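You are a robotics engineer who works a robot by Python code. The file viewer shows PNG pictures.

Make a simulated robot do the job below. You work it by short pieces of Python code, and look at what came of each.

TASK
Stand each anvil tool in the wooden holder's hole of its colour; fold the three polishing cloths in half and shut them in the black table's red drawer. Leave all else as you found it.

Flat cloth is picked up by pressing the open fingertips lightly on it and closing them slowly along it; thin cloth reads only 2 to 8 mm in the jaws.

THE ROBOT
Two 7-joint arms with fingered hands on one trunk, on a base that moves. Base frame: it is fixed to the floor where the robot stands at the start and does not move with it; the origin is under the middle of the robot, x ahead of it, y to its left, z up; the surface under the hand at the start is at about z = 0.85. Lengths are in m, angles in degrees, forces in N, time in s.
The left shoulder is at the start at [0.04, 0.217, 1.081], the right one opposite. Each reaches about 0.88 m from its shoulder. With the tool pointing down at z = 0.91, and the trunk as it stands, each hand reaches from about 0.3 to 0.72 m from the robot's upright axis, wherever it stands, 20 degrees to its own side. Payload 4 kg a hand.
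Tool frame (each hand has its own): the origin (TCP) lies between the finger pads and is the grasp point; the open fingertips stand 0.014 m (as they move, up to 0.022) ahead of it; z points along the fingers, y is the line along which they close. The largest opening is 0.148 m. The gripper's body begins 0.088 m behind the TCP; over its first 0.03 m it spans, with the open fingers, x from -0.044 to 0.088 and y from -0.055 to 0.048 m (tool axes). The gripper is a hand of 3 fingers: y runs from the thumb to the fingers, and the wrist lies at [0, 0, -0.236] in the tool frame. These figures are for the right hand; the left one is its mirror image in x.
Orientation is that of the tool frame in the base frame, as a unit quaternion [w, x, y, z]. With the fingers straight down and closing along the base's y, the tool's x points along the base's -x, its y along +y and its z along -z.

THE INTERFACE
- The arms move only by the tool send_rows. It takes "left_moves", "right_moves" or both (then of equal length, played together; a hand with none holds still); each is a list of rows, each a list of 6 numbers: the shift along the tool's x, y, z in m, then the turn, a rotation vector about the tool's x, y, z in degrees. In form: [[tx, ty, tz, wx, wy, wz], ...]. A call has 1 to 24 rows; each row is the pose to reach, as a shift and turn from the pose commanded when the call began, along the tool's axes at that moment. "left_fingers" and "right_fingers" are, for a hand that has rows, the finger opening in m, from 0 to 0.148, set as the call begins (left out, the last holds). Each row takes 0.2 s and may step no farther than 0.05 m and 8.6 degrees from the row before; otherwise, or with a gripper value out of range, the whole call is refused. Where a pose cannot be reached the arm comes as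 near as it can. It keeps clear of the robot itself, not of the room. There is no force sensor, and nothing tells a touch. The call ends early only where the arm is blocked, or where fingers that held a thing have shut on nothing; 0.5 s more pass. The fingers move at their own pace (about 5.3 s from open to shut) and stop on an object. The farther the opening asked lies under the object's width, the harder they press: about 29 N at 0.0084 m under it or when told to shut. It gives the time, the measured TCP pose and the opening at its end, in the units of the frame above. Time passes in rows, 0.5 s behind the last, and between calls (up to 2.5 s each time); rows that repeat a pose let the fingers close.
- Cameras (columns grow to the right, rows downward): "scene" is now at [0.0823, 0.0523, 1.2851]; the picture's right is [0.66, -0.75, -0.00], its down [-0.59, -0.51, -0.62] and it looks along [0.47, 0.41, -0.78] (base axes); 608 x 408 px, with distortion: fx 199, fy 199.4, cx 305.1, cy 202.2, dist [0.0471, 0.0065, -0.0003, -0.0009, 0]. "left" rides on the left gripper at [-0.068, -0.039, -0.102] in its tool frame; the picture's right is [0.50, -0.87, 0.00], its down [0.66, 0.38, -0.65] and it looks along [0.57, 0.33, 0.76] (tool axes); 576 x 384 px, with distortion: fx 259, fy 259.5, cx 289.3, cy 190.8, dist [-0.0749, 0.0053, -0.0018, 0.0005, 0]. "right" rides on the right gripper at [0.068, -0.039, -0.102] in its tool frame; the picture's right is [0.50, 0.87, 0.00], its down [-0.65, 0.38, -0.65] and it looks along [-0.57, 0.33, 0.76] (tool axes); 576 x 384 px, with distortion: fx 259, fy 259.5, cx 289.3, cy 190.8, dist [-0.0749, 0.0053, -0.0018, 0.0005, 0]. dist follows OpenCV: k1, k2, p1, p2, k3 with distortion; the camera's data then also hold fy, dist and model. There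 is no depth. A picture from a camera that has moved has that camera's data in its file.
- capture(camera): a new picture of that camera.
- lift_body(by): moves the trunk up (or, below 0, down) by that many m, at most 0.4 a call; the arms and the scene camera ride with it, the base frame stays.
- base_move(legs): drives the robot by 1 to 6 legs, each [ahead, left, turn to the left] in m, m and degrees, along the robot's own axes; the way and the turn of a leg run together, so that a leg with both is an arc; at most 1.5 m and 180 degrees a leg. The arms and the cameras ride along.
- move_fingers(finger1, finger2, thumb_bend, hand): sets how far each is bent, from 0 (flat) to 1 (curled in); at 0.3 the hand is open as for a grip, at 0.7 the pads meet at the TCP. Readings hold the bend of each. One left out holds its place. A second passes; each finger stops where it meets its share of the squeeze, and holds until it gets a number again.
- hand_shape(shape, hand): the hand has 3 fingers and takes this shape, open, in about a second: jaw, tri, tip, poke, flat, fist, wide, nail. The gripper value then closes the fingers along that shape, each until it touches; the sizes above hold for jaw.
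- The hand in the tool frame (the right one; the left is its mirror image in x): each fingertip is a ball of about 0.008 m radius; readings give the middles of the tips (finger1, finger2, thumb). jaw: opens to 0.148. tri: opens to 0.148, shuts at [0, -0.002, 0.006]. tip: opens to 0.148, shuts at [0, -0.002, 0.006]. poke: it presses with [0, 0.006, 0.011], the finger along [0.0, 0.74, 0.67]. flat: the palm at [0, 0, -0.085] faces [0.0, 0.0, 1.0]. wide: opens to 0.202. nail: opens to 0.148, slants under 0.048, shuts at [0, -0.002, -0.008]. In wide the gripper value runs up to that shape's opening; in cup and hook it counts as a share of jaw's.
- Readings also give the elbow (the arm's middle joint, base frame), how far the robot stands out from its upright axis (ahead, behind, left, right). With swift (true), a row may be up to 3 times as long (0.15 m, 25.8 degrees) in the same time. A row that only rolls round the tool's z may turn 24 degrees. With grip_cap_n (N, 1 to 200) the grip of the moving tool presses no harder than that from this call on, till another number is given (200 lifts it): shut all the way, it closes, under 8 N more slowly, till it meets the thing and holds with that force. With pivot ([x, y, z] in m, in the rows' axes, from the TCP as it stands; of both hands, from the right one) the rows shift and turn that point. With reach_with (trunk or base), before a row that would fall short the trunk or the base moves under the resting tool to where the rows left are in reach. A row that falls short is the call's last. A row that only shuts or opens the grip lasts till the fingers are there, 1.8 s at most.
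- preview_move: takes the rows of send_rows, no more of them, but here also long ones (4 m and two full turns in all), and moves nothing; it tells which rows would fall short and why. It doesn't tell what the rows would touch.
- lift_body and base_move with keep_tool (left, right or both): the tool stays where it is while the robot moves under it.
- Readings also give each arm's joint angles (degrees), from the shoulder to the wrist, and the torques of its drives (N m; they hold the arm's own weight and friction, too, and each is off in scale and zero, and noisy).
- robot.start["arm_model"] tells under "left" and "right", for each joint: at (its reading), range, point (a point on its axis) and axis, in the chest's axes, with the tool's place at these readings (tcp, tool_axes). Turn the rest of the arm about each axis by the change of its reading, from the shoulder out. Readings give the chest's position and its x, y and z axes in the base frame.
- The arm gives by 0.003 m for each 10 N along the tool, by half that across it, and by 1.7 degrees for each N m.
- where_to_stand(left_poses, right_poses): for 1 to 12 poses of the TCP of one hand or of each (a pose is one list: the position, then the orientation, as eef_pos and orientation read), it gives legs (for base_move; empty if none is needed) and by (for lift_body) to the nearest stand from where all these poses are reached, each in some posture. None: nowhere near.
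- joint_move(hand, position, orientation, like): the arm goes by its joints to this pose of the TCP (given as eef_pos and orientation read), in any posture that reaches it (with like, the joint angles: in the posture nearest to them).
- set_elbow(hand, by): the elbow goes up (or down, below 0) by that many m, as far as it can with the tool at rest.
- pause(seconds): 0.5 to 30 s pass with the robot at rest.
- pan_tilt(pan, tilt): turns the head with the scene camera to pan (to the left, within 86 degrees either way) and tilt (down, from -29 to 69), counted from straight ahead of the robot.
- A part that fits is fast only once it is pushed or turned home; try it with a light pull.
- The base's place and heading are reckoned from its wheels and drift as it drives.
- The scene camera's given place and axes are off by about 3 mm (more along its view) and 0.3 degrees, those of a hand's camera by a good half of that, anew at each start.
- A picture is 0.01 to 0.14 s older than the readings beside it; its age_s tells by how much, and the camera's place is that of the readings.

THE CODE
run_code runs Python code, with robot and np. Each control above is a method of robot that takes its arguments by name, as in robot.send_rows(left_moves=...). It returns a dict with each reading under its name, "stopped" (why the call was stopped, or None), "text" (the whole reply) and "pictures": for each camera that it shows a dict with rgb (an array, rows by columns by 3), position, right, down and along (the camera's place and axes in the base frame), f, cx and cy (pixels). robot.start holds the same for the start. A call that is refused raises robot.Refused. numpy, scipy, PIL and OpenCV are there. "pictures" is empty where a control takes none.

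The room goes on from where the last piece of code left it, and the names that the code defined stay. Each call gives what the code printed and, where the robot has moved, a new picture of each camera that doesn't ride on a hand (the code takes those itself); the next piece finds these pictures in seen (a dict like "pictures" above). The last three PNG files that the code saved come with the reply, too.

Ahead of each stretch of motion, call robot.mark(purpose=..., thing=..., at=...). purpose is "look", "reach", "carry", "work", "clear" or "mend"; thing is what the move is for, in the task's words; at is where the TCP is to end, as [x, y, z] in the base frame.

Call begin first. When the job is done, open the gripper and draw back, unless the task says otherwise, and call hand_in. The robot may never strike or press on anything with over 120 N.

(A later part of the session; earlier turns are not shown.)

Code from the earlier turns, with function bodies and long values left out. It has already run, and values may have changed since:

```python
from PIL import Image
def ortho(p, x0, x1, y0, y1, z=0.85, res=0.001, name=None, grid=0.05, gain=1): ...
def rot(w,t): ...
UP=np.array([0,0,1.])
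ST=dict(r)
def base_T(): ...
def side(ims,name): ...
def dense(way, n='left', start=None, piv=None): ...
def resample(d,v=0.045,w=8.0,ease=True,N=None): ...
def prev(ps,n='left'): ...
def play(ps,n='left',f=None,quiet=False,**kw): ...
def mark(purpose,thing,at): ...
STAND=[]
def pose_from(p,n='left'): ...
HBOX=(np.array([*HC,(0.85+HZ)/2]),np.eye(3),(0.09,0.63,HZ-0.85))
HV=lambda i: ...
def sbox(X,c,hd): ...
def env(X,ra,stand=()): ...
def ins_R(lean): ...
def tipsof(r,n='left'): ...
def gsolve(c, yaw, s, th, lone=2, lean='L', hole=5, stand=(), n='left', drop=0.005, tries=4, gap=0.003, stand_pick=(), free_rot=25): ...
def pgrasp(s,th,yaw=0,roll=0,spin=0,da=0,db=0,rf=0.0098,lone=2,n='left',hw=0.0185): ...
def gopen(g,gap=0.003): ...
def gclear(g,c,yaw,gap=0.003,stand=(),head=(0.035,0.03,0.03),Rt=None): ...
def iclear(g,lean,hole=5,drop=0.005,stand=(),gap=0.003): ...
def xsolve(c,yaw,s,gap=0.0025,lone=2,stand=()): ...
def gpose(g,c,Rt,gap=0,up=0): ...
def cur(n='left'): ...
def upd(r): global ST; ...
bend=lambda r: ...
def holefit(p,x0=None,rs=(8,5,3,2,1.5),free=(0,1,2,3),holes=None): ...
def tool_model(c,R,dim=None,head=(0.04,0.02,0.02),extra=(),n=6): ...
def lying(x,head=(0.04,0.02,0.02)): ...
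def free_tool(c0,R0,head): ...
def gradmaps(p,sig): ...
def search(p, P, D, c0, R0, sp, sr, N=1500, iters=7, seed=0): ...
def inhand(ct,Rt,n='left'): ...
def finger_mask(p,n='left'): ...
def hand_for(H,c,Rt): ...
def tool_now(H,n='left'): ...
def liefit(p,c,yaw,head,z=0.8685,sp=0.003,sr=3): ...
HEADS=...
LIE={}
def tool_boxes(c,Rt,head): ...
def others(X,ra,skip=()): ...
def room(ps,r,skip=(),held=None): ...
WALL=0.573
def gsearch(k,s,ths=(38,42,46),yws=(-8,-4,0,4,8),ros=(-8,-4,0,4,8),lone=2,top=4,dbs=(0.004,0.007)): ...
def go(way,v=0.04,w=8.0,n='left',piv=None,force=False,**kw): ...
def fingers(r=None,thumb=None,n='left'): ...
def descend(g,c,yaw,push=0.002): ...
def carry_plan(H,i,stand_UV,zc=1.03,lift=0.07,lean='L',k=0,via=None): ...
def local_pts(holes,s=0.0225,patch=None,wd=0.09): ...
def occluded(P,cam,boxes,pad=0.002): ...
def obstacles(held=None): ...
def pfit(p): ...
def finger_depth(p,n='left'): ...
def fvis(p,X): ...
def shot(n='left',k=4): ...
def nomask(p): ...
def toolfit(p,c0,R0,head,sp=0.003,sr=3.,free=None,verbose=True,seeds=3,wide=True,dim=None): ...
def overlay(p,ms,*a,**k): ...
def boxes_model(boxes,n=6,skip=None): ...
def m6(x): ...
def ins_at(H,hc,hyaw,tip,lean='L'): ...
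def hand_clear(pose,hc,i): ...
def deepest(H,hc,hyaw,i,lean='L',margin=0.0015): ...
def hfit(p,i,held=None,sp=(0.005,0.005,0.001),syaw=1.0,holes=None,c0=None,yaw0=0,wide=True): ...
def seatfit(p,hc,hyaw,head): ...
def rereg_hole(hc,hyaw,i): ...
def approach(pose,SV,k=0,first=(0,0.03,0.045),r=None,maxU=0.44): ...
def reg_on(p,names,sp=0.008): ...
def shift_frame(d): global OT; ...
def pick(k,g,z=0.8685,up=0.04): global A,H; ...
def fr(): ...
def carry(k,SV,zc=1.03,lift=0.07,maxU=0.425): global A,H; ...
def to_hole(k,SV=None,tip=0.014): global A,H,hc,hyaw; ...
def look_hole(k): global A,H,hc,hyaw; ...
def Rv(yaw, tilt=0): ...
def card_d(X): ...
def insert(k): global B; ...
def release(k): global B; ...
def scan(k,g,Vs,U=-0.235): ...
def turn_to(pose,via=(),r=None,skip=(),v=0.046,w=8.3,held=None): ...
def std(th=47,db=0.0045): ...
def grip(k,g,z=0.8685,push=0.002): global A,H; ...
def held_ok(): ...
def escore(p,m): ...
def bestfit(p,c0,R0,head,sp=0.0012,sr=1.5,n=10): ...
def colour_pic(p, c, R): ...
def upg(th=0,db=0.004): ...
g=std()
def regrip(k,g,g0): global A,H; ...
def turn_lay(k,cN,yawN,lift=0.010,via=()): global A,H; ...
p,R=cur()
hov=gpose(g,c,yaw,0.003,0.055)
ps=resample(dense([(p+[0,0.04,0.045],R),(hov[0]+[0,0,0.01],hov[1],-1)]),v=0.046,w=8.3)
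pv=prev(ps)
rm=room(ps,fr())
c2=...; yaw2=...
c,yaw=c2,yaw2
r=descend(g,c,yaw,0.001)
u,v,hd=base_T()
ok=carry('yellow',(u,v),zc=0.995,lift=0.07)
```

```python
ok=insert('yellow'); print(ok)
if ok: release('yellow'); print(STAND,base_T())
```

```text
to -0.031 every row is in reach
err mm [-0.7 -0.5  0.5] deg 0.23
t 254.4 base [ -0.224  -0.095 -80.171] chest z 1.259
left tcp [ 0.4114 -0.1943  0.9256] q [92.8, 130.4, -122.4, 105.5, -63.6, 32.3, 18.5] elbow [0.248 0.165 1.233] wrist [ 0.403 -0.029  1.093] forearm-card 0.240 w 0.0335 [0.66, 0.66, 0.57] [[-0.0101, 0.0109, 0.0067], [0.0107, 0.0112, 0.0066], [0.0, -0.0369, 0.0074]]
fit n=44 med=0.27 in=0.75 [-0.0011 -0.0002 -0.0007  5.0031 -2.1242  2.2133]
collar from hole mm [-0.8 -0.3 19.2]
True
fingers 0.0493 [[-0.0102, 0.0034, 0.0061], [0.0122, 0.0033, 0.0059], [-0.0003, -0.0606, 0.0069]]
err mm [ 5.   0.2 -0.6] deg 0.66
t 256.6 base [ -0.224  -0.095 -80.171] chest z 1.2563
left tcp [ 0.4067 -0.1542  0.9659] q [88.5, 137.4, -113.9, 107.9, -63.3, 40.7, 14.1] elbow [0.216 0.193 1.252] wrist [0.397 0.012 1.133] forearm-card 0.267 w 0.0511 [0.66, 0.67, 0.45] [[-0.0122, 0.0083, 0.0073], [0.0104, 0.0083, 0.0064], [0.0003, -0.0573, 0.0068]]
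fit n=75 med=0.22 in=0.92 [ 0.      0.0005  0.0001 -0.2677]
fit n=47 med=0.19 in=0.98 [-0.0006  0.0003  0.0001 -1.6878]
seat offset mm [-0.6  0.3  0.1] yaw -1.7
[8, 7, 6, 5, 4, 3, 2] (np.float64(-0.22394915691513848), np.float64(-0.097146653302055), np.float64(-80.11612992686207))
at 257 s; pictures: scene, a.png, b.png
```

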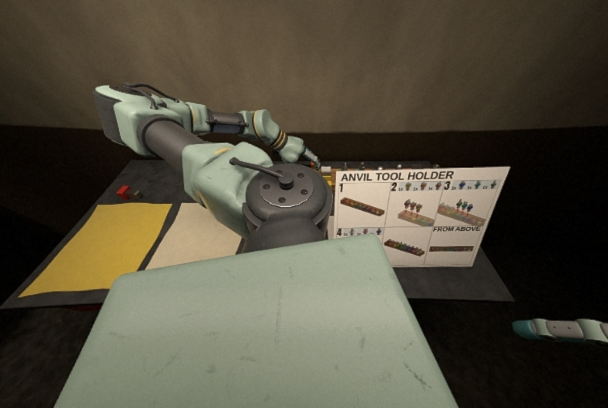

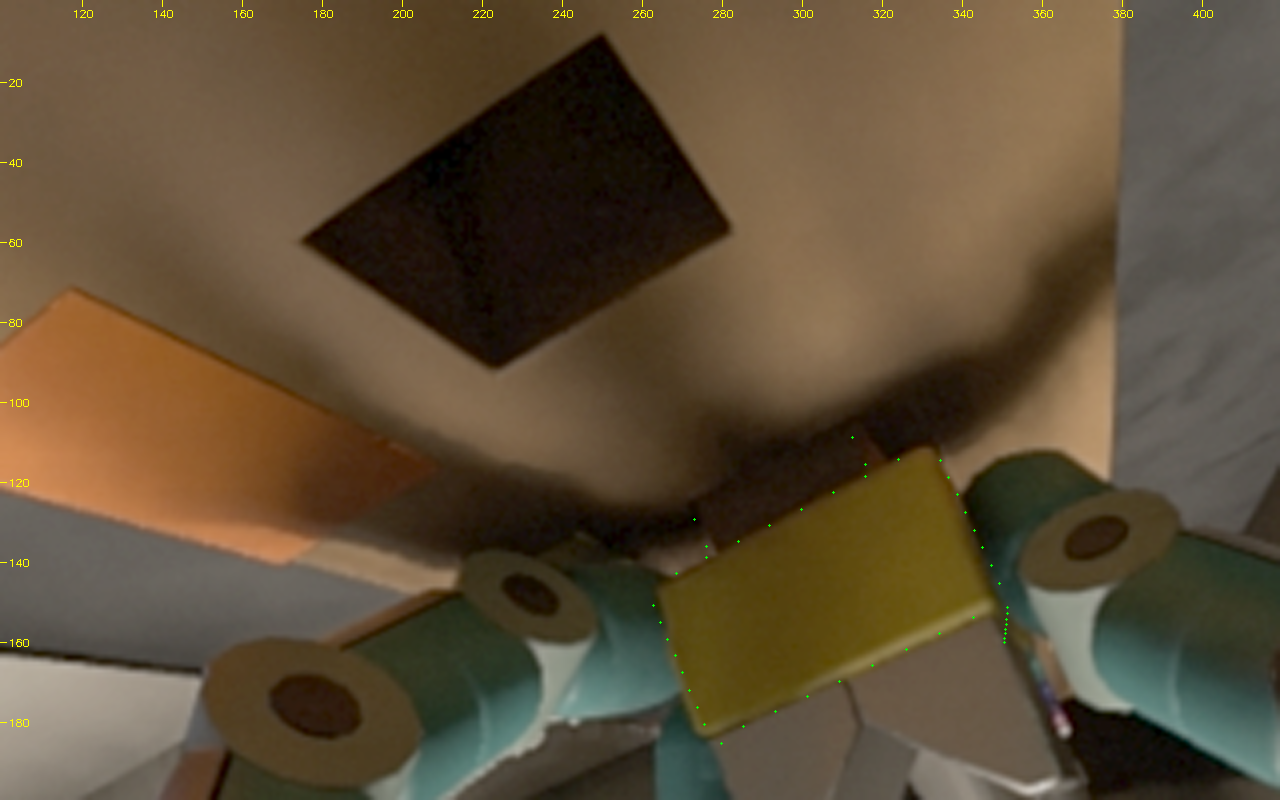

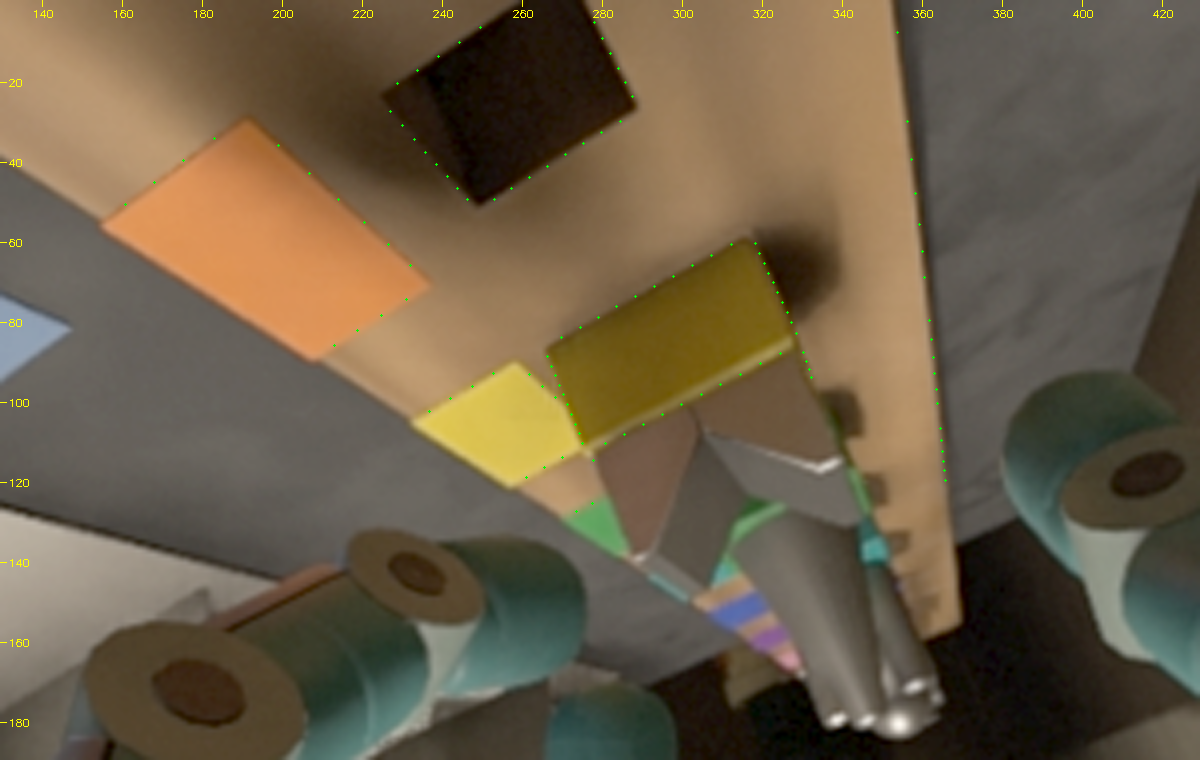

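```python
print(WALL,HBOX)
c,yaw=LIE['orange']; print(c,yaw)
gx=xsolve(c,yaw,-1,stand=[2,3]); gy=xsolve(c,yaw,1,stand=[2,3])
```

```text
0.573 (array([ 0.424 , -0.3405,  0.8755]), array([[1., 0., 0.],
       [0., 1., 0.],
       [0., 0., 1.]]), (0.09, 0.63, 0.051000000000000045))
[ 0.52898424 -0.15884525  0.8685    ] 88.26530383319846
[ 11.1  -2.  -12.9  28.5   1.8] [ 1.3  6.5  2.9 26.7 13.9 75.5 67.   1.6] mis 8.5 [ 9.4  9.6 32.8] [[37.2, 18.3, -0.9], [21.0, 18.3, -4.0], [27.9, -18.3, 6.0]]
[11.9  0.8 -5.9 31.6 -1.1] [-0.   7.   4.5 44.9 33.4 54.1 45.7 -1.8] mis 4.0 [ 8.9 10.1 32.1] [[24.1, -18.3, -0.9], [40.2, -18.3, 2.6], [31.1, 18.3, -3.0]]
at 257 s; pictures: none, as the robot has not moved
```

```python
p_,R_,r_open=gopen(gx,0.0025); print(r_open)
mark('reach','orange anvil tool',gpose(gx,c,yaw)[0])
fingers(r=[0.0095,0.0095],thumb=float(r_open[2]))
hov=gpose(gx,c,yaw,0.0025,0.06); hov=(hov[0]+[-0.012,0,0],hov[1]); p,R=cur()
r=turn_to(hov,via=[(p+[0.02,0.02,0.02],R)])
if r and not r['stopped']:
    A=shot(k=6); c2,yaw2,m=liefit(A,c,yaw,HEADS['orange'],sp=0.003,sr=2); print(((c2-c)*1000).round(1),yaw2-yaw); overlay(A,[m],'a.png',s=4); Image.fromarray(A['rgb']).resize((1152,768)).save('b.png')
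    ortho(A,0.44,0.62,-0.22,0.0,z=0.85,res=0.00025,name='c.png',grid=0.01,gain=1.8)
```

```text
[0.00935948 0.00964039 0.03782935]
fingers 0.0299 [[-0.0083, 0.0053, 0.0054], [0.0094, 0.0046, 0.006], [-0.0001, -0.0389, 0.0061]]
0 9 every row is in reach {'wall': 13.3, 'table': 66.3, 'holder': 26.1, 'tools': 24.8, 'card': 181.4} (20, array([  70.,  109.,  -98.,   99., -128.,   81.,   51.]))
err mm [-0.8  0.5 -0.9] deg 0.41
t 260.0 base [ -0.224  -0.097 -80.116] chest z 1.2583
left tcp [ 0.4996 -0.1298  0.9317] q [28.8, 111.0, -75.5, 100.3, -111.3, 58.3, 62.6] elbow [0.334 0.002 1.354] wrist [ 0.446 -0.171  1.157] forearm-card 0.215 w 0.0299 [0.69, 0.69, 0.53] [[-0.0083, 0.0053, 0.0054], [0.008, 0.0043, 0.0056], [-0.0001, -0.0389, 0.0061]]
fit n=77 med=0.32 in=0.90 [-0.002  -0.0027  0.     -0.0013  0.001  -1.0194]
[-2.  -2.7  0. ] -1.019353904868126
at 260 s; pictures: scene, a.png, b.png, c.png
```

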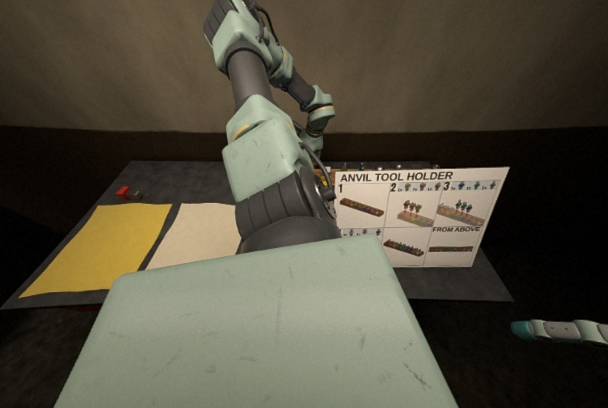

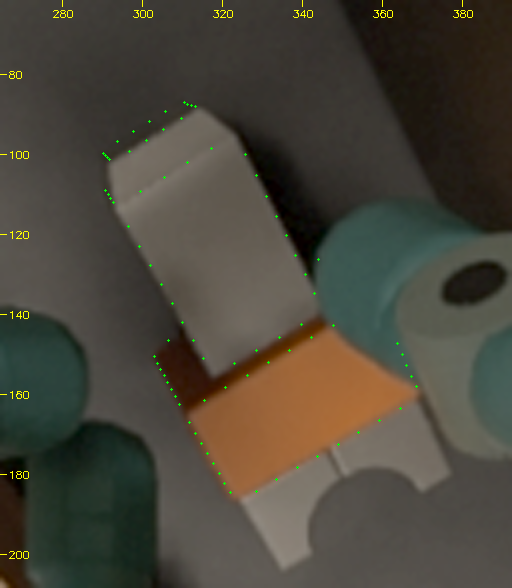

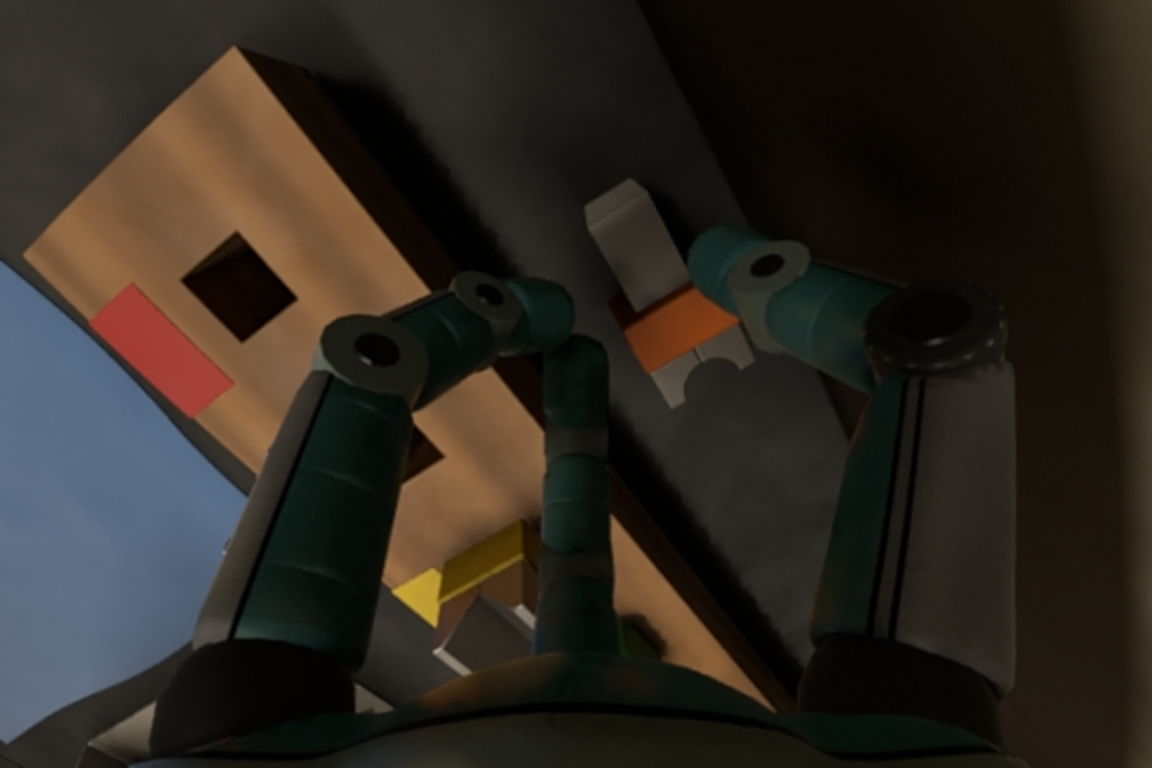

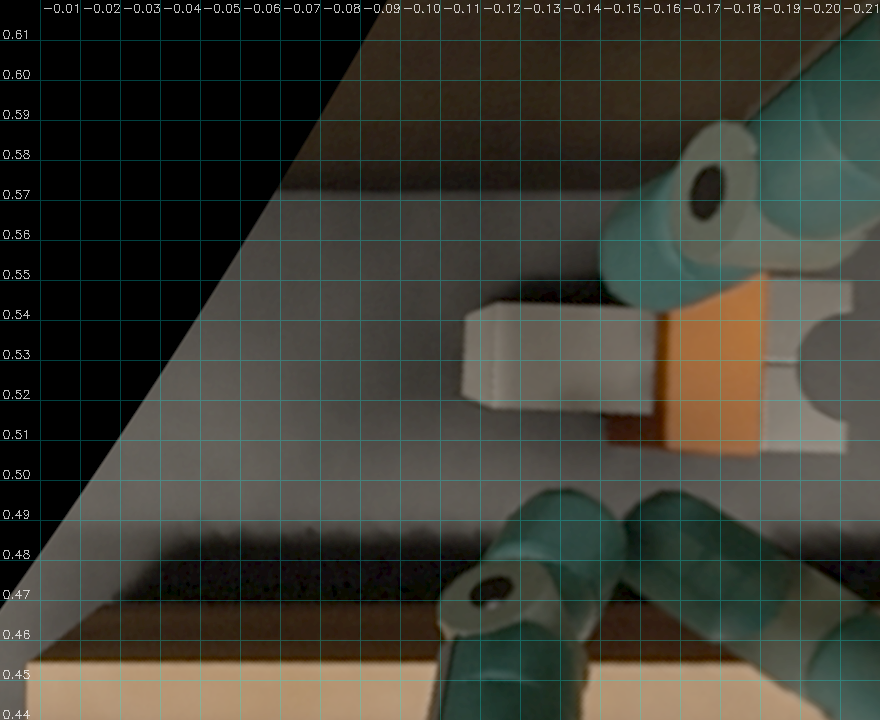

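```python
c,yaw=c2,yaw2; LIE['orange']=(c,yaw)
gx=xsolve(c,yaw,-1,stand=[2,3])
way=[gpose(gx,c,yaw,0.0025,0.035),gpose(gx,c,yaw,0.0025,0.020),gpose(gx,c,yaw,0.0025,0.009),gpose(gx,c,yaw,0.002,0.002),gpose(gx,c,yaw,0.0005,0)]
ps=resample(dense(way[:1]),v=0.018)+way[1:]; pv=prev(ps); print(pv,[room([q],fr(),['orange']) for q in way[1:]])
if pv.startswith('every'):
    r=play(ps)
    A=shot(); c3,yaw3,m=liefit(A,c,yaw,HEADS['orange'],sp=0.002,sr=2); print(((c3-c)*1000).round(1),yaw3-yaw); overlay(A,[m],'a.png',s=4)
    print(((cur()[0]+np.array(ST['left_fingertips'])@cur()[1].T-c3)@rot(UP,np.radians(yaw3))*1000).round(1))
```

```text
[ 17.8  -3.  -10.   27.9   2.2] [ 0.6  6.9  2.2 24.7 12.4 63.3 54.8  1.2] mis 6.7 [ 9.4  9.6 32.5] [[36.7, 18.3, 1.4], [21.0, 18.3, -3.6], [27.0, -18.3, 5.4]]
every row is in reach [{'wall': 0.4, 'table': 27.1, 'holder': 7.9, 'tools': 26.7, 'card': 199.6}, {'wall': 0.4, 'table': 16.1, 'holder': 2.6, 'tools': 21.4, 'card': 201.3}, {'wall': -0.1, 'table': 9.1, 'holder': 3.0, 'tools': 18.0, 'card': 203.1}, {'wall': -1.6, 'table': 7.1, 'holder': 4.5, 'tools': 18.4, 'card': 205.0}]
err mm [-1.1  0.2  0.5] deg 0.43
t 261.8 base [ -0.224  -0.097 -80.116] chest z 1.2583
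left tcp [ 0.5121 -0.1337  0.8741] q [22.4, 99.8, -70.4, 88.9, -115.0, 65.9, 56.8] elbow [ 0.353 -0.035  1.295] wrist [ 0.466 -0.203  1.095] forearm-card 0.206 w 0.0299 [0.69, 0.69, 0.53] [[-0.0083, 0.0053, 0.0054], [0.008, 0.0043, 0.0056], [-0.0001, -0.0389, 0.0061]]
fit n=83 med=0.35 in=0.77 [ 0.      0.0001 -0.      0.0005  0.0008  0.7392]
[0.  0.1 0. ] 0.7391837293553323
[[ 37.1  19.1   2.2]
 [ 21.6  18.3  -2.8]
 [ 26.5 -24.4   6.7]]
at 262 s; pictures: scene, a.png
```

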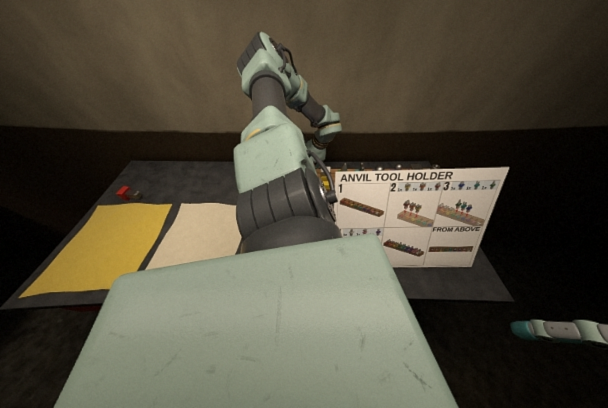

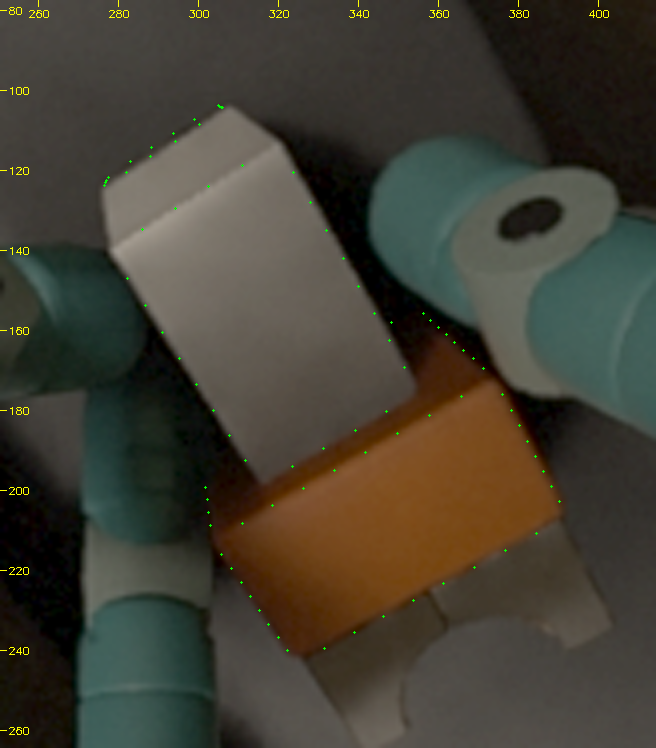

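```python
fingers(thumb=0.0154)
A=shot(); ct,Rt,m=toolfit(A,c3,rot(UP,np.radians(yaw3)),HEADS['orange'],sp=0.002,sr=3); H=inhand(ct,Rt); im0=overlay(A,[m],s=3)
if ST['left_gripper_width']>0.014:
    del LIE['orange']
    p,R=cur(); cN=np.array([0.45,0.10,0.8685]); yaw_now=np.degrees(np.arctan2(Rt[1,0],Rt[0,0])); dR=rot(UP,np.radians(90-yaw_now))
    way=[(p+[0,0,0.008],R),(p+[-0.002,0.002,0.022],R),(p+[-0.007,0.012,0.038],R)]
    tail=[(p+[-0.012,0.15,0.045],R),hand_for(H,cN+[0,0,0.018],dR@Rt)]
    ps=way+resample(dense(tail,start=way[-1]),v=0.035); pv=prev(ps); print(len(ps),pv,room(ps[1:],fr()),room(ps[2:],fr(),held=H))
    mark('carry','orange anvil tool',hand_for(H,cN,dR@Rt)[0])
    if pv.startswith('every'):
        r=play(ps); A=shot(); ct,Rt,m=toolfit(A,*tool_now(H),HEADS['orange'],sp=0.002,sr=4); H=inhand(ct,Rt); side([im0,overlay(A,[m],s=3)],'a.png')
```

```text
fingers 0.0202 [[-0.0077, 0.0094, 0.0061], [0.0092, 0.0083, 0.0057], [-0.0001, -0.025, 0.0088]]
fit n=63 med=0.18 in=0.89 [-0.0008  0.0011 -0.0001 -1.044   1.3659  5.368 ]
tool [ 0.5263 -0.1604  0.8684] axis [-0.058  0.998 -0.025] b [-0.018  0.024  1.   ] tips in tool [[38.2, 15.7, 2.7], [22.1, 16.5, -2.3], [26.3, -17.6, 3.1]]
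12 every row is in reach {'wall': 4.3, 'table': 25.4, 'holder': 10.4, 'tools': 29.7, 'card': 195.6} {'wall': 9.3, 'table': 10.5, 'holder': 14.9, 'tools': 31.1, 'card': 195.6}
err mm [-1.9 -0.9 -1.9] deg 0.39
t 266.3 base [ -0.224  -0.097 -80.116] chest z 1.2581
left tcp [0.4394 0.1269 0.8911] q [39.9, 121.4, -122.5, 104.1, -121.5, 24.9, 71.5] elbow [0.295 0.074 1.378] wrist [0.39  0.06  1.112] forearm-card 0.301 w 0.0191 [0.68, 0.67, 0.64] [[-0.0071, 0.0105, 0.0058], [0.0095, 0.0072, 0.0079], [0.0002, -0.0232, 0.0078]]
fit n=76 med=0.18 in=0.87 [-0.001  -0.0006 -0.0046 -4.5667 -7.0408  0.8117]
tool [0.4479 0.0986 0.8798] axis [-0.02   0.995  0.095] b [-0.088 -0.097  0.991] tips in tool [[39.1, 14.9, 3.8], [22.9, 13.7, -1.3], [27.0, -17.4, 3.6]]
at 266 s; pictures: scene, a.png
```

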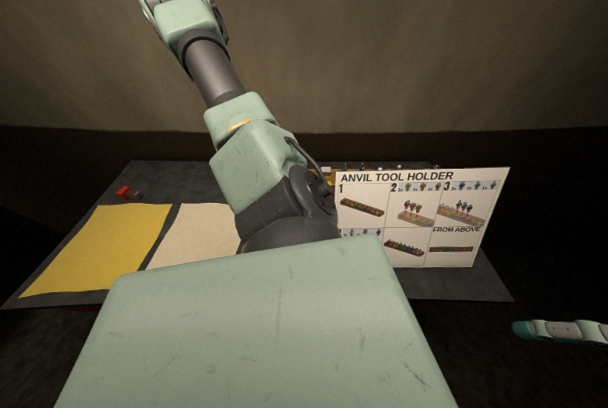

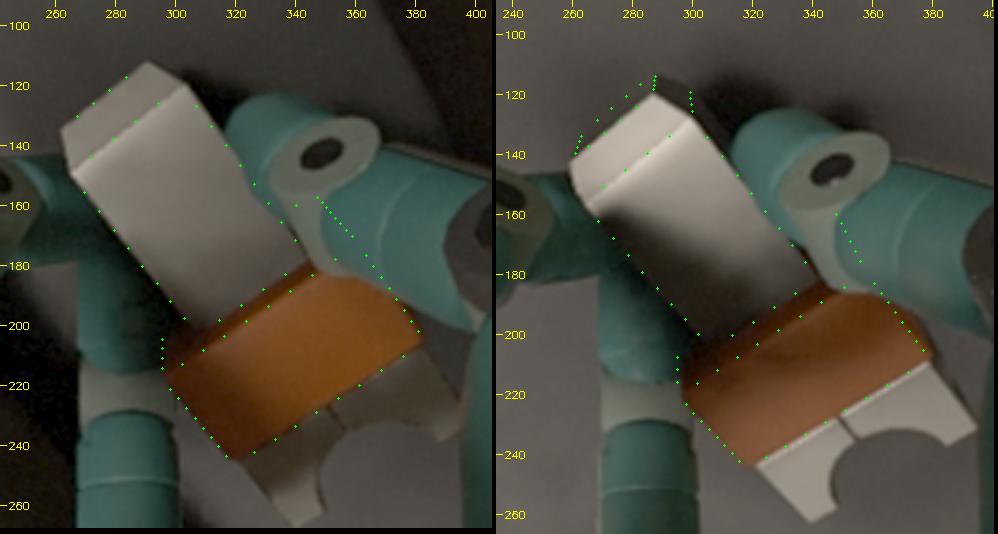

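```python
cN=np.array([0.448,0.10,0.8685]); RN=rot(UP,np.radians(90))
ps=resample(dense([hand_for(H,cN+[0,0,0.004],RN)],piv=H[0]),v=0.01,w=6,ease=False)+[hand_for(H,cN+[0,0,-0.0003],RN)]; print(len(ps),prev(ps),room(ps,fr()))
r=play(ps)
fingers(thumb=0.030); fingers(thumb=0.055)
A=shot(); c,yaw,m=liefit(A,cN,90,HEADS['orange'],sp=0.004,sr=6); print(c,yaw); overlay(A,[m],'b.png',s=3); LIE['orange']=(c,yaw)
p,R=cur(); piv=-(g['R'].T@g['p']); Rt=rot(UP,np.radians(yaw))
print(((p+np.array(ST['left_fingertips'])@R.T-c)@Rt*1000).round(1))
```

```text
3 every row is in reach {'wall': 74.7, 'table': 11.0, 'holder': 101.7, 'tools': 249.8, 'card': 292.6}
err mm [-0.8  0.4  0.4] deg 0.45
t 267.7 base [ -0.224  -0.097 -80.116] chest z 1.259
left tcp [0.4409 0.1298 0.8776] q [40.6, 119.3, -126.9, 96.8, -80.7, 15.0, 35.1] elbow [0.3   0.071 1.368] wrist [0.409 0.086 1.107] forearm-card 0.324 w 0.0191 [0.68, 0.67, 0.64] [[-0.0071, 0.0105, 0.0058], [0.0095, 0.0072, 0.0079], [0.0002, -0.0232, 0.0078]]
fingers 0.0317 [[-0.0079, 0.0046, 0.0068], [0.0095, 0.0072, 0.0079], [0.0003, -0.0411, 0.0054]]
fingers 0.0461 [[-0.0079, 0.0046, 0.0068], [0.0095, 0.0053, 0.0055], [0.0002, -0.0557, 0.0065]]
fit n=84 med=0.26 in=0.68 [  0.0076   0.0021   0.      -0.0005  -0.0006 -13.0061]
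[0.45559338 0.10206445 0.8685    ] 76.99393534164341
[[ 32.8  24.4   3.7]
 [ 15.5  23.8   1.4]
 [ 28.7 -36.1   8.8]]
at 270 s; pictures: scene, b.png
```

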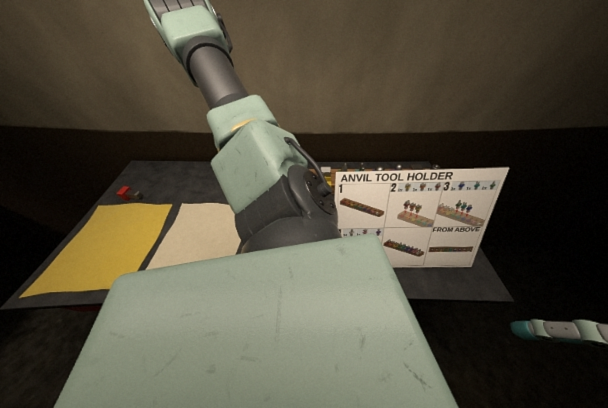

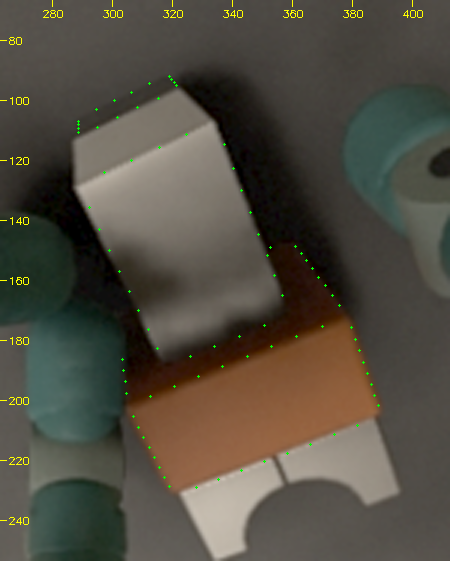

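```python
w0=(p+Rt[:,1]*0.006,R)
ps=[w0]+resample(dense([gpose(g,c,yaw,0.003,0.001)],start=w0,piv=piv),v=0.02,w=8.3,ease=False)+[gpose(g,c,yaw,-0.001)]
print(len(ps),prev(ps),room(ps[:-1],fr()),room(ps,fr(),['orange']))
rm=room(ps[:-1],fr())
if min(rm.values())>-0.5:
    mark('reach','orange anvil tool',ps[-1][0]); r=play(ps)
    A=shot(); c,yaw,m=liefit(A,c,yaw,HEADS['orange'],sp=0.002,sr=2); im0=overlay(A,[m],s=3); d=rot(UP,-np.radians(yaw))@(cur()[0]-gpose(g,c,yaw)[0]); print('off',(d*1000).round(1),yaw); LIE['orange']=(c,yaw)
    if abs(d[0])<0.0025 and abs(d[1])<0.004:
        fingers(r=[0.0100,0.0100],thumb=0.025); held_ok()
        A=shot(); ct,Rt,m=toolfit(A,c,rot(UP,np.radians(yaw)),HEADS['orange'],sp=0.002,sr=2); H=inhand(ct,Rt); side([im0,overlay(A,[m],s=3)],'a.png'); del LIE['orange']
    else: side([im0],'a.png')
```

```text
7 every row is in reach {'wall': 65.8, 'table': 6.6, 'holder': 27.8, 'tools': 2.3, 'card': 211.5} {'wall': 65.8, 'table': 5.6, 'holder': 26.5, 'tools': 102.3, 'card': 211.5}
err mm [-2.  -0.1  0. ] deg 0.32
t 271.9 base [ -0.224  -0.097 -80.116] chest z 1.2589
left tcp [0.4331 0.1029 0.8769] q [11.9, 103.5, -92.9, 102.3, -127.5, 64.3, 66.9] elbow [ 0.349 -0.026  1.314] wrist [ 0.395 -0.065  1.038] forearm-card 0.207 w 0.0461 [0.69, 0.69, 0.45] [[-0.0079, 0.0046, 0.0068], [0.0095, 0.0053, 0.0055], [0.0002, -0.0557, 0.0065]]
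fit n=64 med=0.20 in=0.77 [-0.0005 -0.0002  0.     -0.0001  0.0001 -0.2916]
off [-0.1 -0.3 -0.3] 76.7023126409732
fingers 0.0338 [[-0.0097, 0.0118, 0.0065], [0.01, 0.0106, 0.0068], [-0.0007, -0.0363, 0.008]]
held True 0.0338 [0.0118 0.0106]
fit n=76 med=0.18 in=0.89 [-0.0076  0.002   0.0005  0.0157 -0.1416  1.5024]
tool [0.4475 0.1038 0.869 ] axis [0.204 0.979 0.002] b [-0.    -0.002  1.   ] tips in tool [[7.1, 23.2, 10.4], [-6.3, 22.3, -4.1], [0.9, -24.7, 2.8]]
at 273 s; pictures: scene, a.png
```

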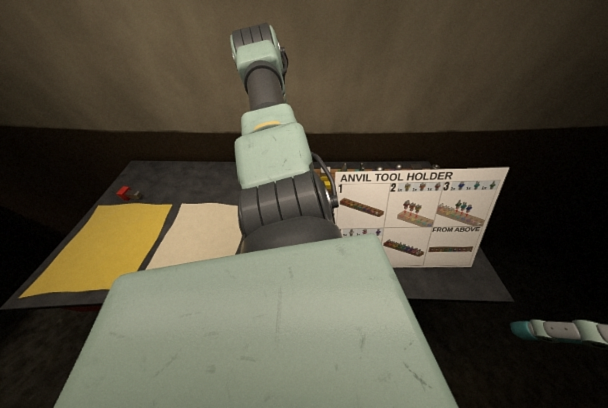

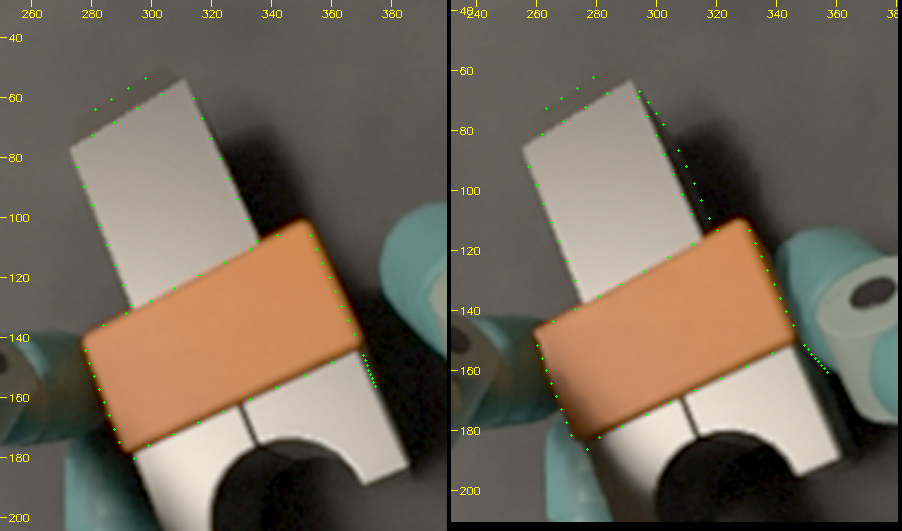

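```python
u,v,hd=base_T()
ok=carry('orange',(u,v),zc=0.99,lift=0.10)
print(ok, held_ok())
if ok: to_hole('orange',None,tip=0.016)
```

```text
0 16 every row is in reach {'wall': 81.7, 'table': 80.3, 'holder': 32.8, 'tools': 37.7, 'card': 169.5} (30, array([  -1.,  121., -101.,  105.,  -94.,  -68.,  122.]))
err mm [-0.9  0.  -1.6] deg 0.48
t 276.9 base [ -0.224  -0.097 -80.116] chest z 1.2581
left tcp [ 0.4114 -0.1299  0.993 ] q [84.5, 139.3, -108.4, 105.8, -61.0, 49.0, 6.2] elbow [0.206 0.197 1.274] wrist [0.409 0.031 1.165] forearm-card 0.294 w 0.0338 [0.66, 0.66, 0.57] [[-0.0097, 0.0118, 0.0065], [0.0094, 0.0123, 0.0083], [-0.0007, -0.0363, 0.008]]
fit n=68 med=0.23 in=0.85 [-0.0001 -0.0004 -0.0007 -0.1512 -1.3388 -0.6854]
tool [ 0.4239 -0.1376  0.9877] axis [ 0.005  0.027 -1.   ] b [0.001 1.    0.027] tips in tool [[6.3, 23.2, 10.8], [-5.8, 23.9, -4.1], [0.5, -24.8, 3.2]]
held True 0.0338 [0.0118 0.0123]
True True
err mm [-1.  -0.3 -0.8] deg 0.18
t 277.7 base [ -0.224  -0.097 -80.116] chest z 1.2581
left tcp [ 0.4114 -0.1256  0.9715] q [88.4, 139.5, -112.7, 103.6, -60.3, 48.8, 2.4] elbow [0.205 0.2   1.254] wrist [0.409 0.04  1.14 ] forearm-card 0.298 w 0.0338 [0.66, 0.66, 0.57] [[-0.0097, 0.0118, 0.0065], [0.0094, 0.0123, 0.0083], [-0.0007, -0.0363, 0.008]]
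fit n=75 med=0.22 in=0.87 [-0.0001 -0.0006 -0.0003  0.2762 -0.5199 -0.0882]
tool [ 0.4239 -0.1342  0.9661] axis [ 0.003  0.01  -1.   ] b [0.005 1.    0.01 ] tips in tool [[6.1, 23.2, 11.2], [-6.2, 23.8, -3.6], [0.3, -24.9, 3.8]]
fit n=62 med=0.17 in=0.89 [ 0.0001 -0.0002 -0.0003  0.1487]
hole [ 0.4241 -0.1379  0.9007] 0.15 tip [ 0.4241 -0.1337  0.9161]
at 278 s; pictures: scene, a.png
```

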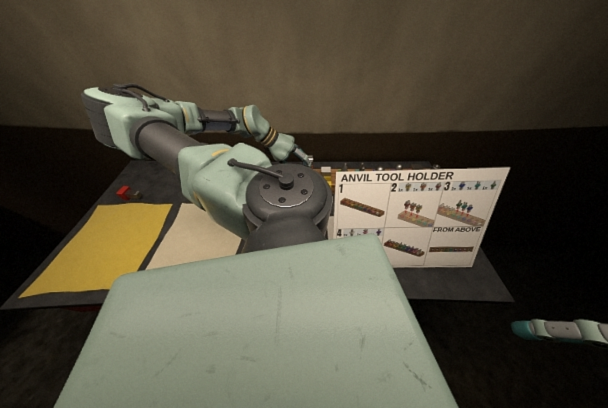

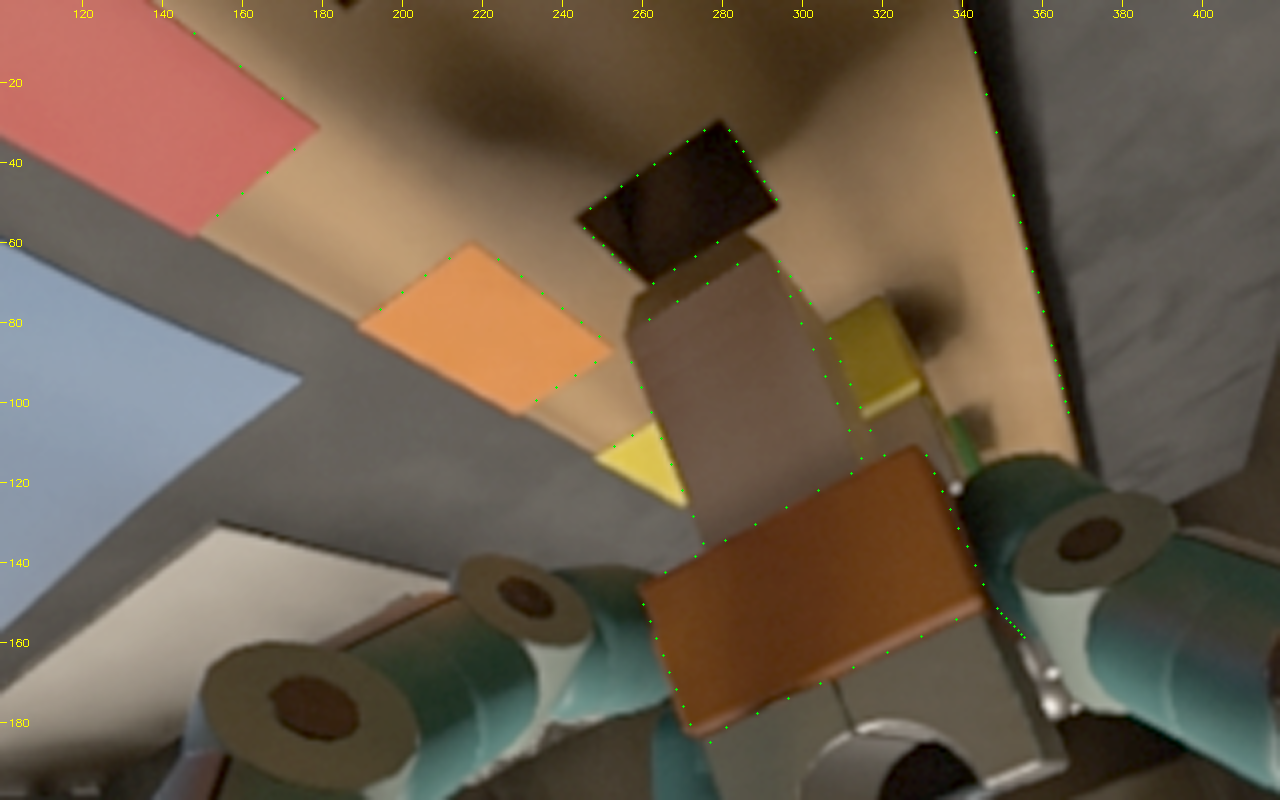

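```python
ok=insert('orange'); print(ok)
if ok:
    release('orange'); print(STAND,base_T())
    scan('red',g,[0.2,0.3,0.4,0.48],U=-0.25)
```

```text
to -0.031 every row is in reach
err mm [-0.8 -0.7  0.9] deg 0.22
t 279.7 base [ -0.224  -0.097 -80.116] chest z 1.2581
left tcp [ 0.4117 -0.1297  0.9261] q [94.3, 138.0, -120.7, 100.2, -60.1, 45.6, -0.2] elbow [0.211 0.192 1.224] wrist [0.409 0.037 1.093] forearm-card 0.294 w 0.0338 [0.66, 0.66, 0.57] [[-0.0097, 0.0118, 0.0065], [0.0094, 0.0123, 0.0083], [-0.0007, -0.0363, 0.008]]
fit n=46 med=0.19 in=0.87 [-0.      0.0006  0.0005  0.4795  1.2049  0.0828]
collar from hole mm [ 0.1  0.5 20.6]
True
fingers 0.05 [[-0.0097, 0.0048, 0.0049], [0.0123, 0.0023, 0.0073], [0.0002, -0.0593, 0.0074]]
err mm [ 4.4  0.5 -2. ] deg 0.63
t 282.6 base [ -0.224  -0.097 -80.116] chest z 1.2556
left tcp [ 0.4066 -0.0891  0.9656] q [89.6, 143.5, -113.5, 100.9, -59.4, 53.7, -4.7] elbow [0.183 0.213 1.246] wrist [0.404 0.077 1.132] forearm-card 0.325 w 0.0482 [0.68, 0.68, 0.45] [[-0.0099, 0.0062, 0.0067], [0.0108, 0.0059, 0.0062], [0.0, -0.0561, 0.0063]]
fit n=72 med=0.17 in=0.90 [-0.0003  0.0007  0.     -0.0947]
fit n=51 med=0.18 in=0.90 [0.0001 0.0018 0.0013 0.3179]
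seat offset mm [0.1 1.8 1.3] yaw 0.3
[8, 7, 6, 5, 4, 3, 2, 1] (np.float64(-0.22392988993089777), np.float64(-0.09704697381838458), np.float64(-80.17012863669646))
{'wall': 112.4, 'table': 6.0, 'holder': 546.2, 'tools': 640.0, 'card': 759.1}
0.2 reach 0.709
   0 27 -174 no path at 20 of 27 [  90.  136. -136.   28.  -61.  130.   58.]
   1 29 186 no path at 16 of 29 [  77.  142. -127.   62.  -40.   96. -171.]
0.3 reach 0.641
   0 27 -174 cost 94 mg 5 cl 0.201 end [ 110.  136. -137.   26.  -69.  117.   96.] psi -60
   1 29 186 no path at 18 of 29 [  82.  146. -117.   72.  -51.   90. -171.]
0.4 reach 0.581
   0 27 -174 cost 59 mg 5 cl 0.203 end [ -20.   82. -124.   63.   40.  127.   51.] psi 60
   1 29 186 no path at 20 of 29 [  87.  147. -111.   82.  -58.   82. -171.]
0.48 reach 0.542
   0 27 -174 cost 48 mg 5 cl 0.204 end [   4.   94. -126.   77.   41.   99.   66.] psi 35
   1 29 186 no path at 22 of 29 [  97.  147. -105.   90.  -72.   82. -170.]
at 283 s; pictures: scene, a.png, b.png
```

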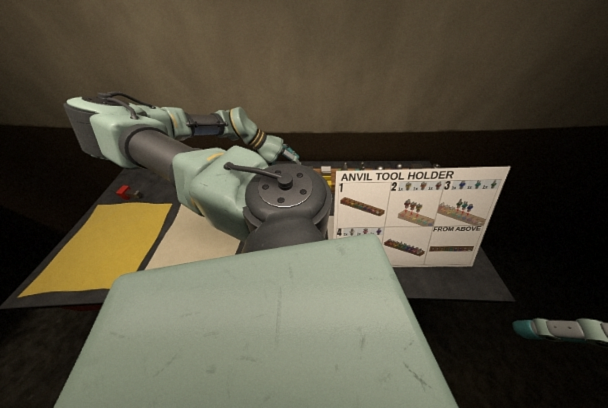

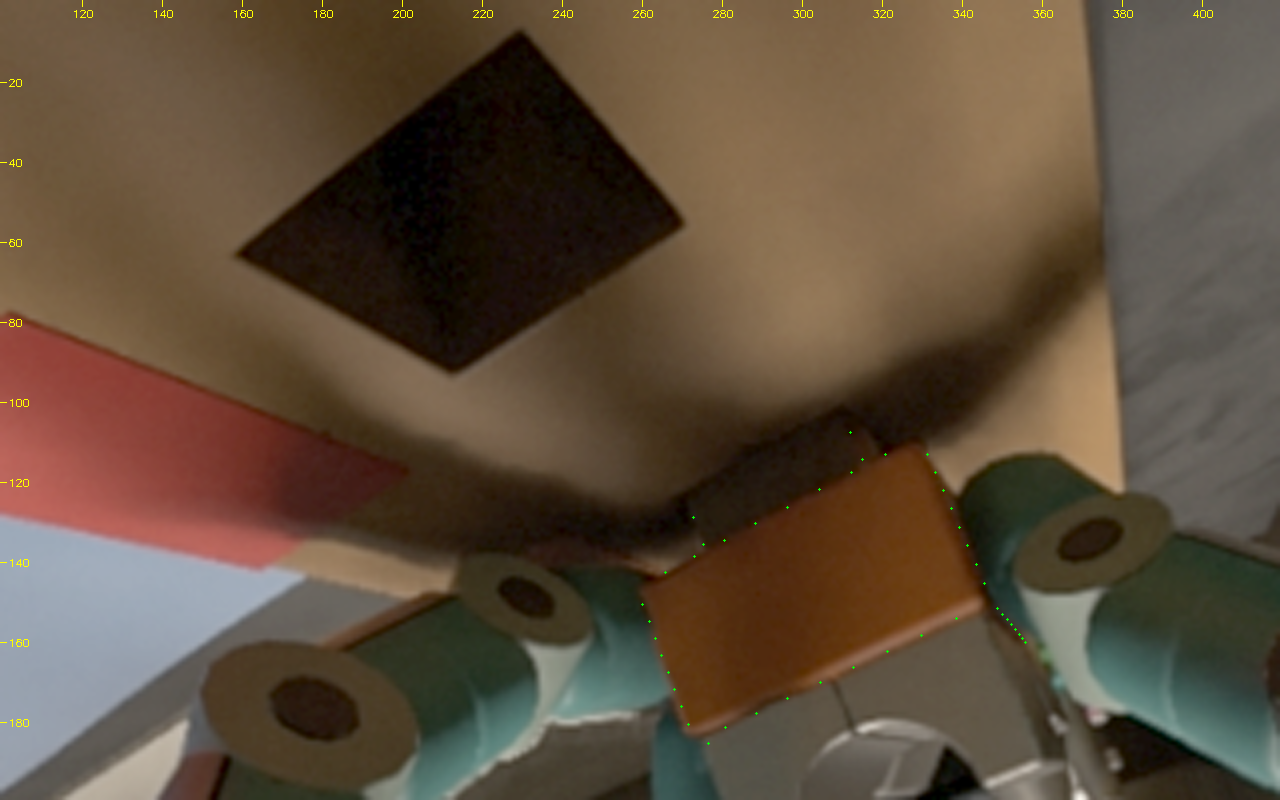

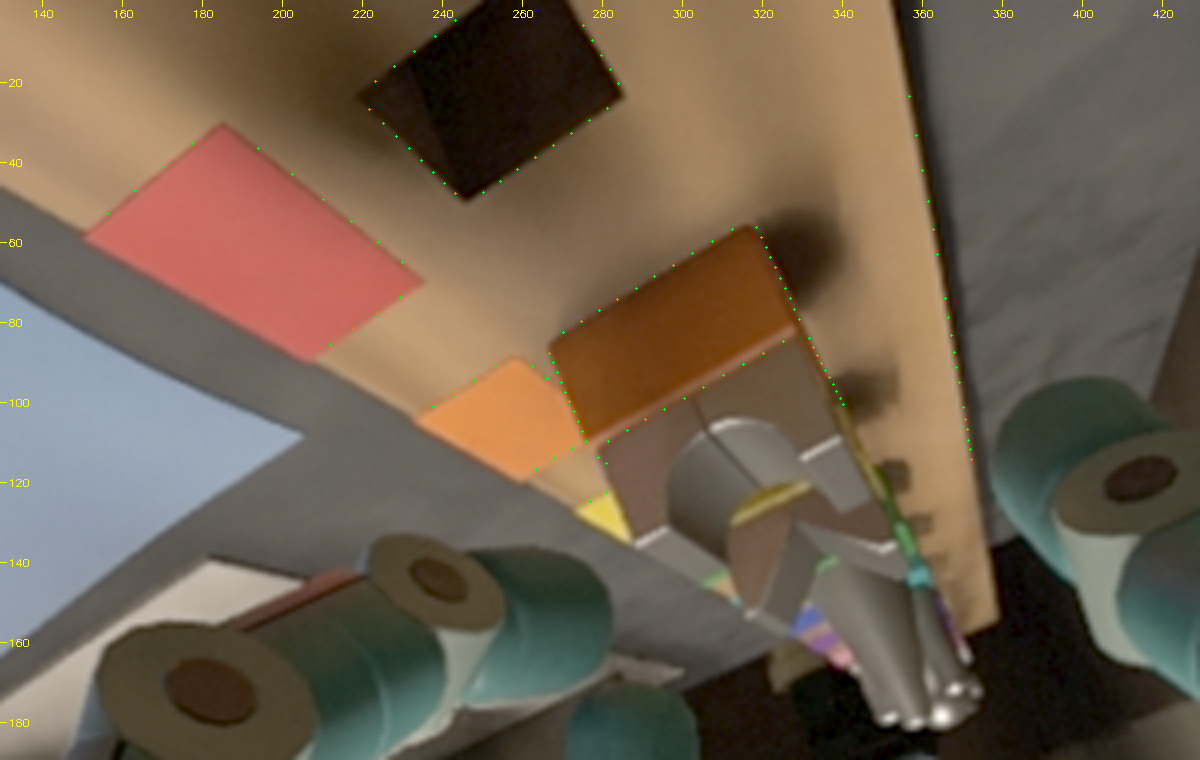

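```python
c,yaw=LIE['red']; mark('reach','red anvil tool',gpose(g,c,yaw)[0])
ok=approach(gpose(g,c,yaw,0.003,0.115),(-0.256,0.47),k=0,first=(0,0.035,0.04),r=fr(),maxU=0.46)
if ok:
    A=shot(); c2,yaw2,m=liefit(A,c,yaw,HEADS['red'],sp=0.012,sr=4); print(((c2-c)*1000).round(1),yaw2-yaw); overlay(A,[m],'a.png',s=4); Image.fromarray(A['rgb']).resize((1152,768)).save('b.png')
```

```text
24 every row is in reach {'wall': 80.4, 'table': 96.4, 'holder': 49.5, 'tools': 45.9, 'card': 201.6}
err mm [-1.1  0.1 -0.5] deg 0.23
t 287.9 base [ -0.224  -0.097 -80.17 ] chest z 1.2582
left tcp [ 0.414  -0.0251  0.9914] q [51.6, 128.1, -127.9, 85.5, 0.5, 71.2, 108.6] elbow [0.263 0.121 1.373] wrist [0.439 0.145 1.153] forearm-card 0.384 w 0.0482 [0.68, 0.68, 0.45] [[-0.0099, 0.0062, 0.0067], [0.0108, 0.0059, 0.0062], [0.0, -0.0561, 0.0063]]
t 291.9 base [ -0.254   0.462 -79.87 ] chest z 1.2582
left tcp [0.3864 0.5374 0.9915] q [51.6, 128.1, -127.8, 85.5, 0.5, 71.1, 108.5] elbow [0.235 0.684 1.373] wrist [0.411 0.708 1.152] forearm-card 0.913 w 0.0482 [0.68, 0.68, 0.45] [[-0.0099, 0.0062, 0.0067], [0.0108, 0.0059, 0.0062], [0.0, -0.0561, 0.0063]]
fit n=62 med=0.15 in=0.89 [ 0.0112  0.0035 -0.      0.001   0.0003  0.2197]
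[11.2  3.5  0. ] 0.21974643497796364
at 292 s; pictures: scene, a.png, b.png
```

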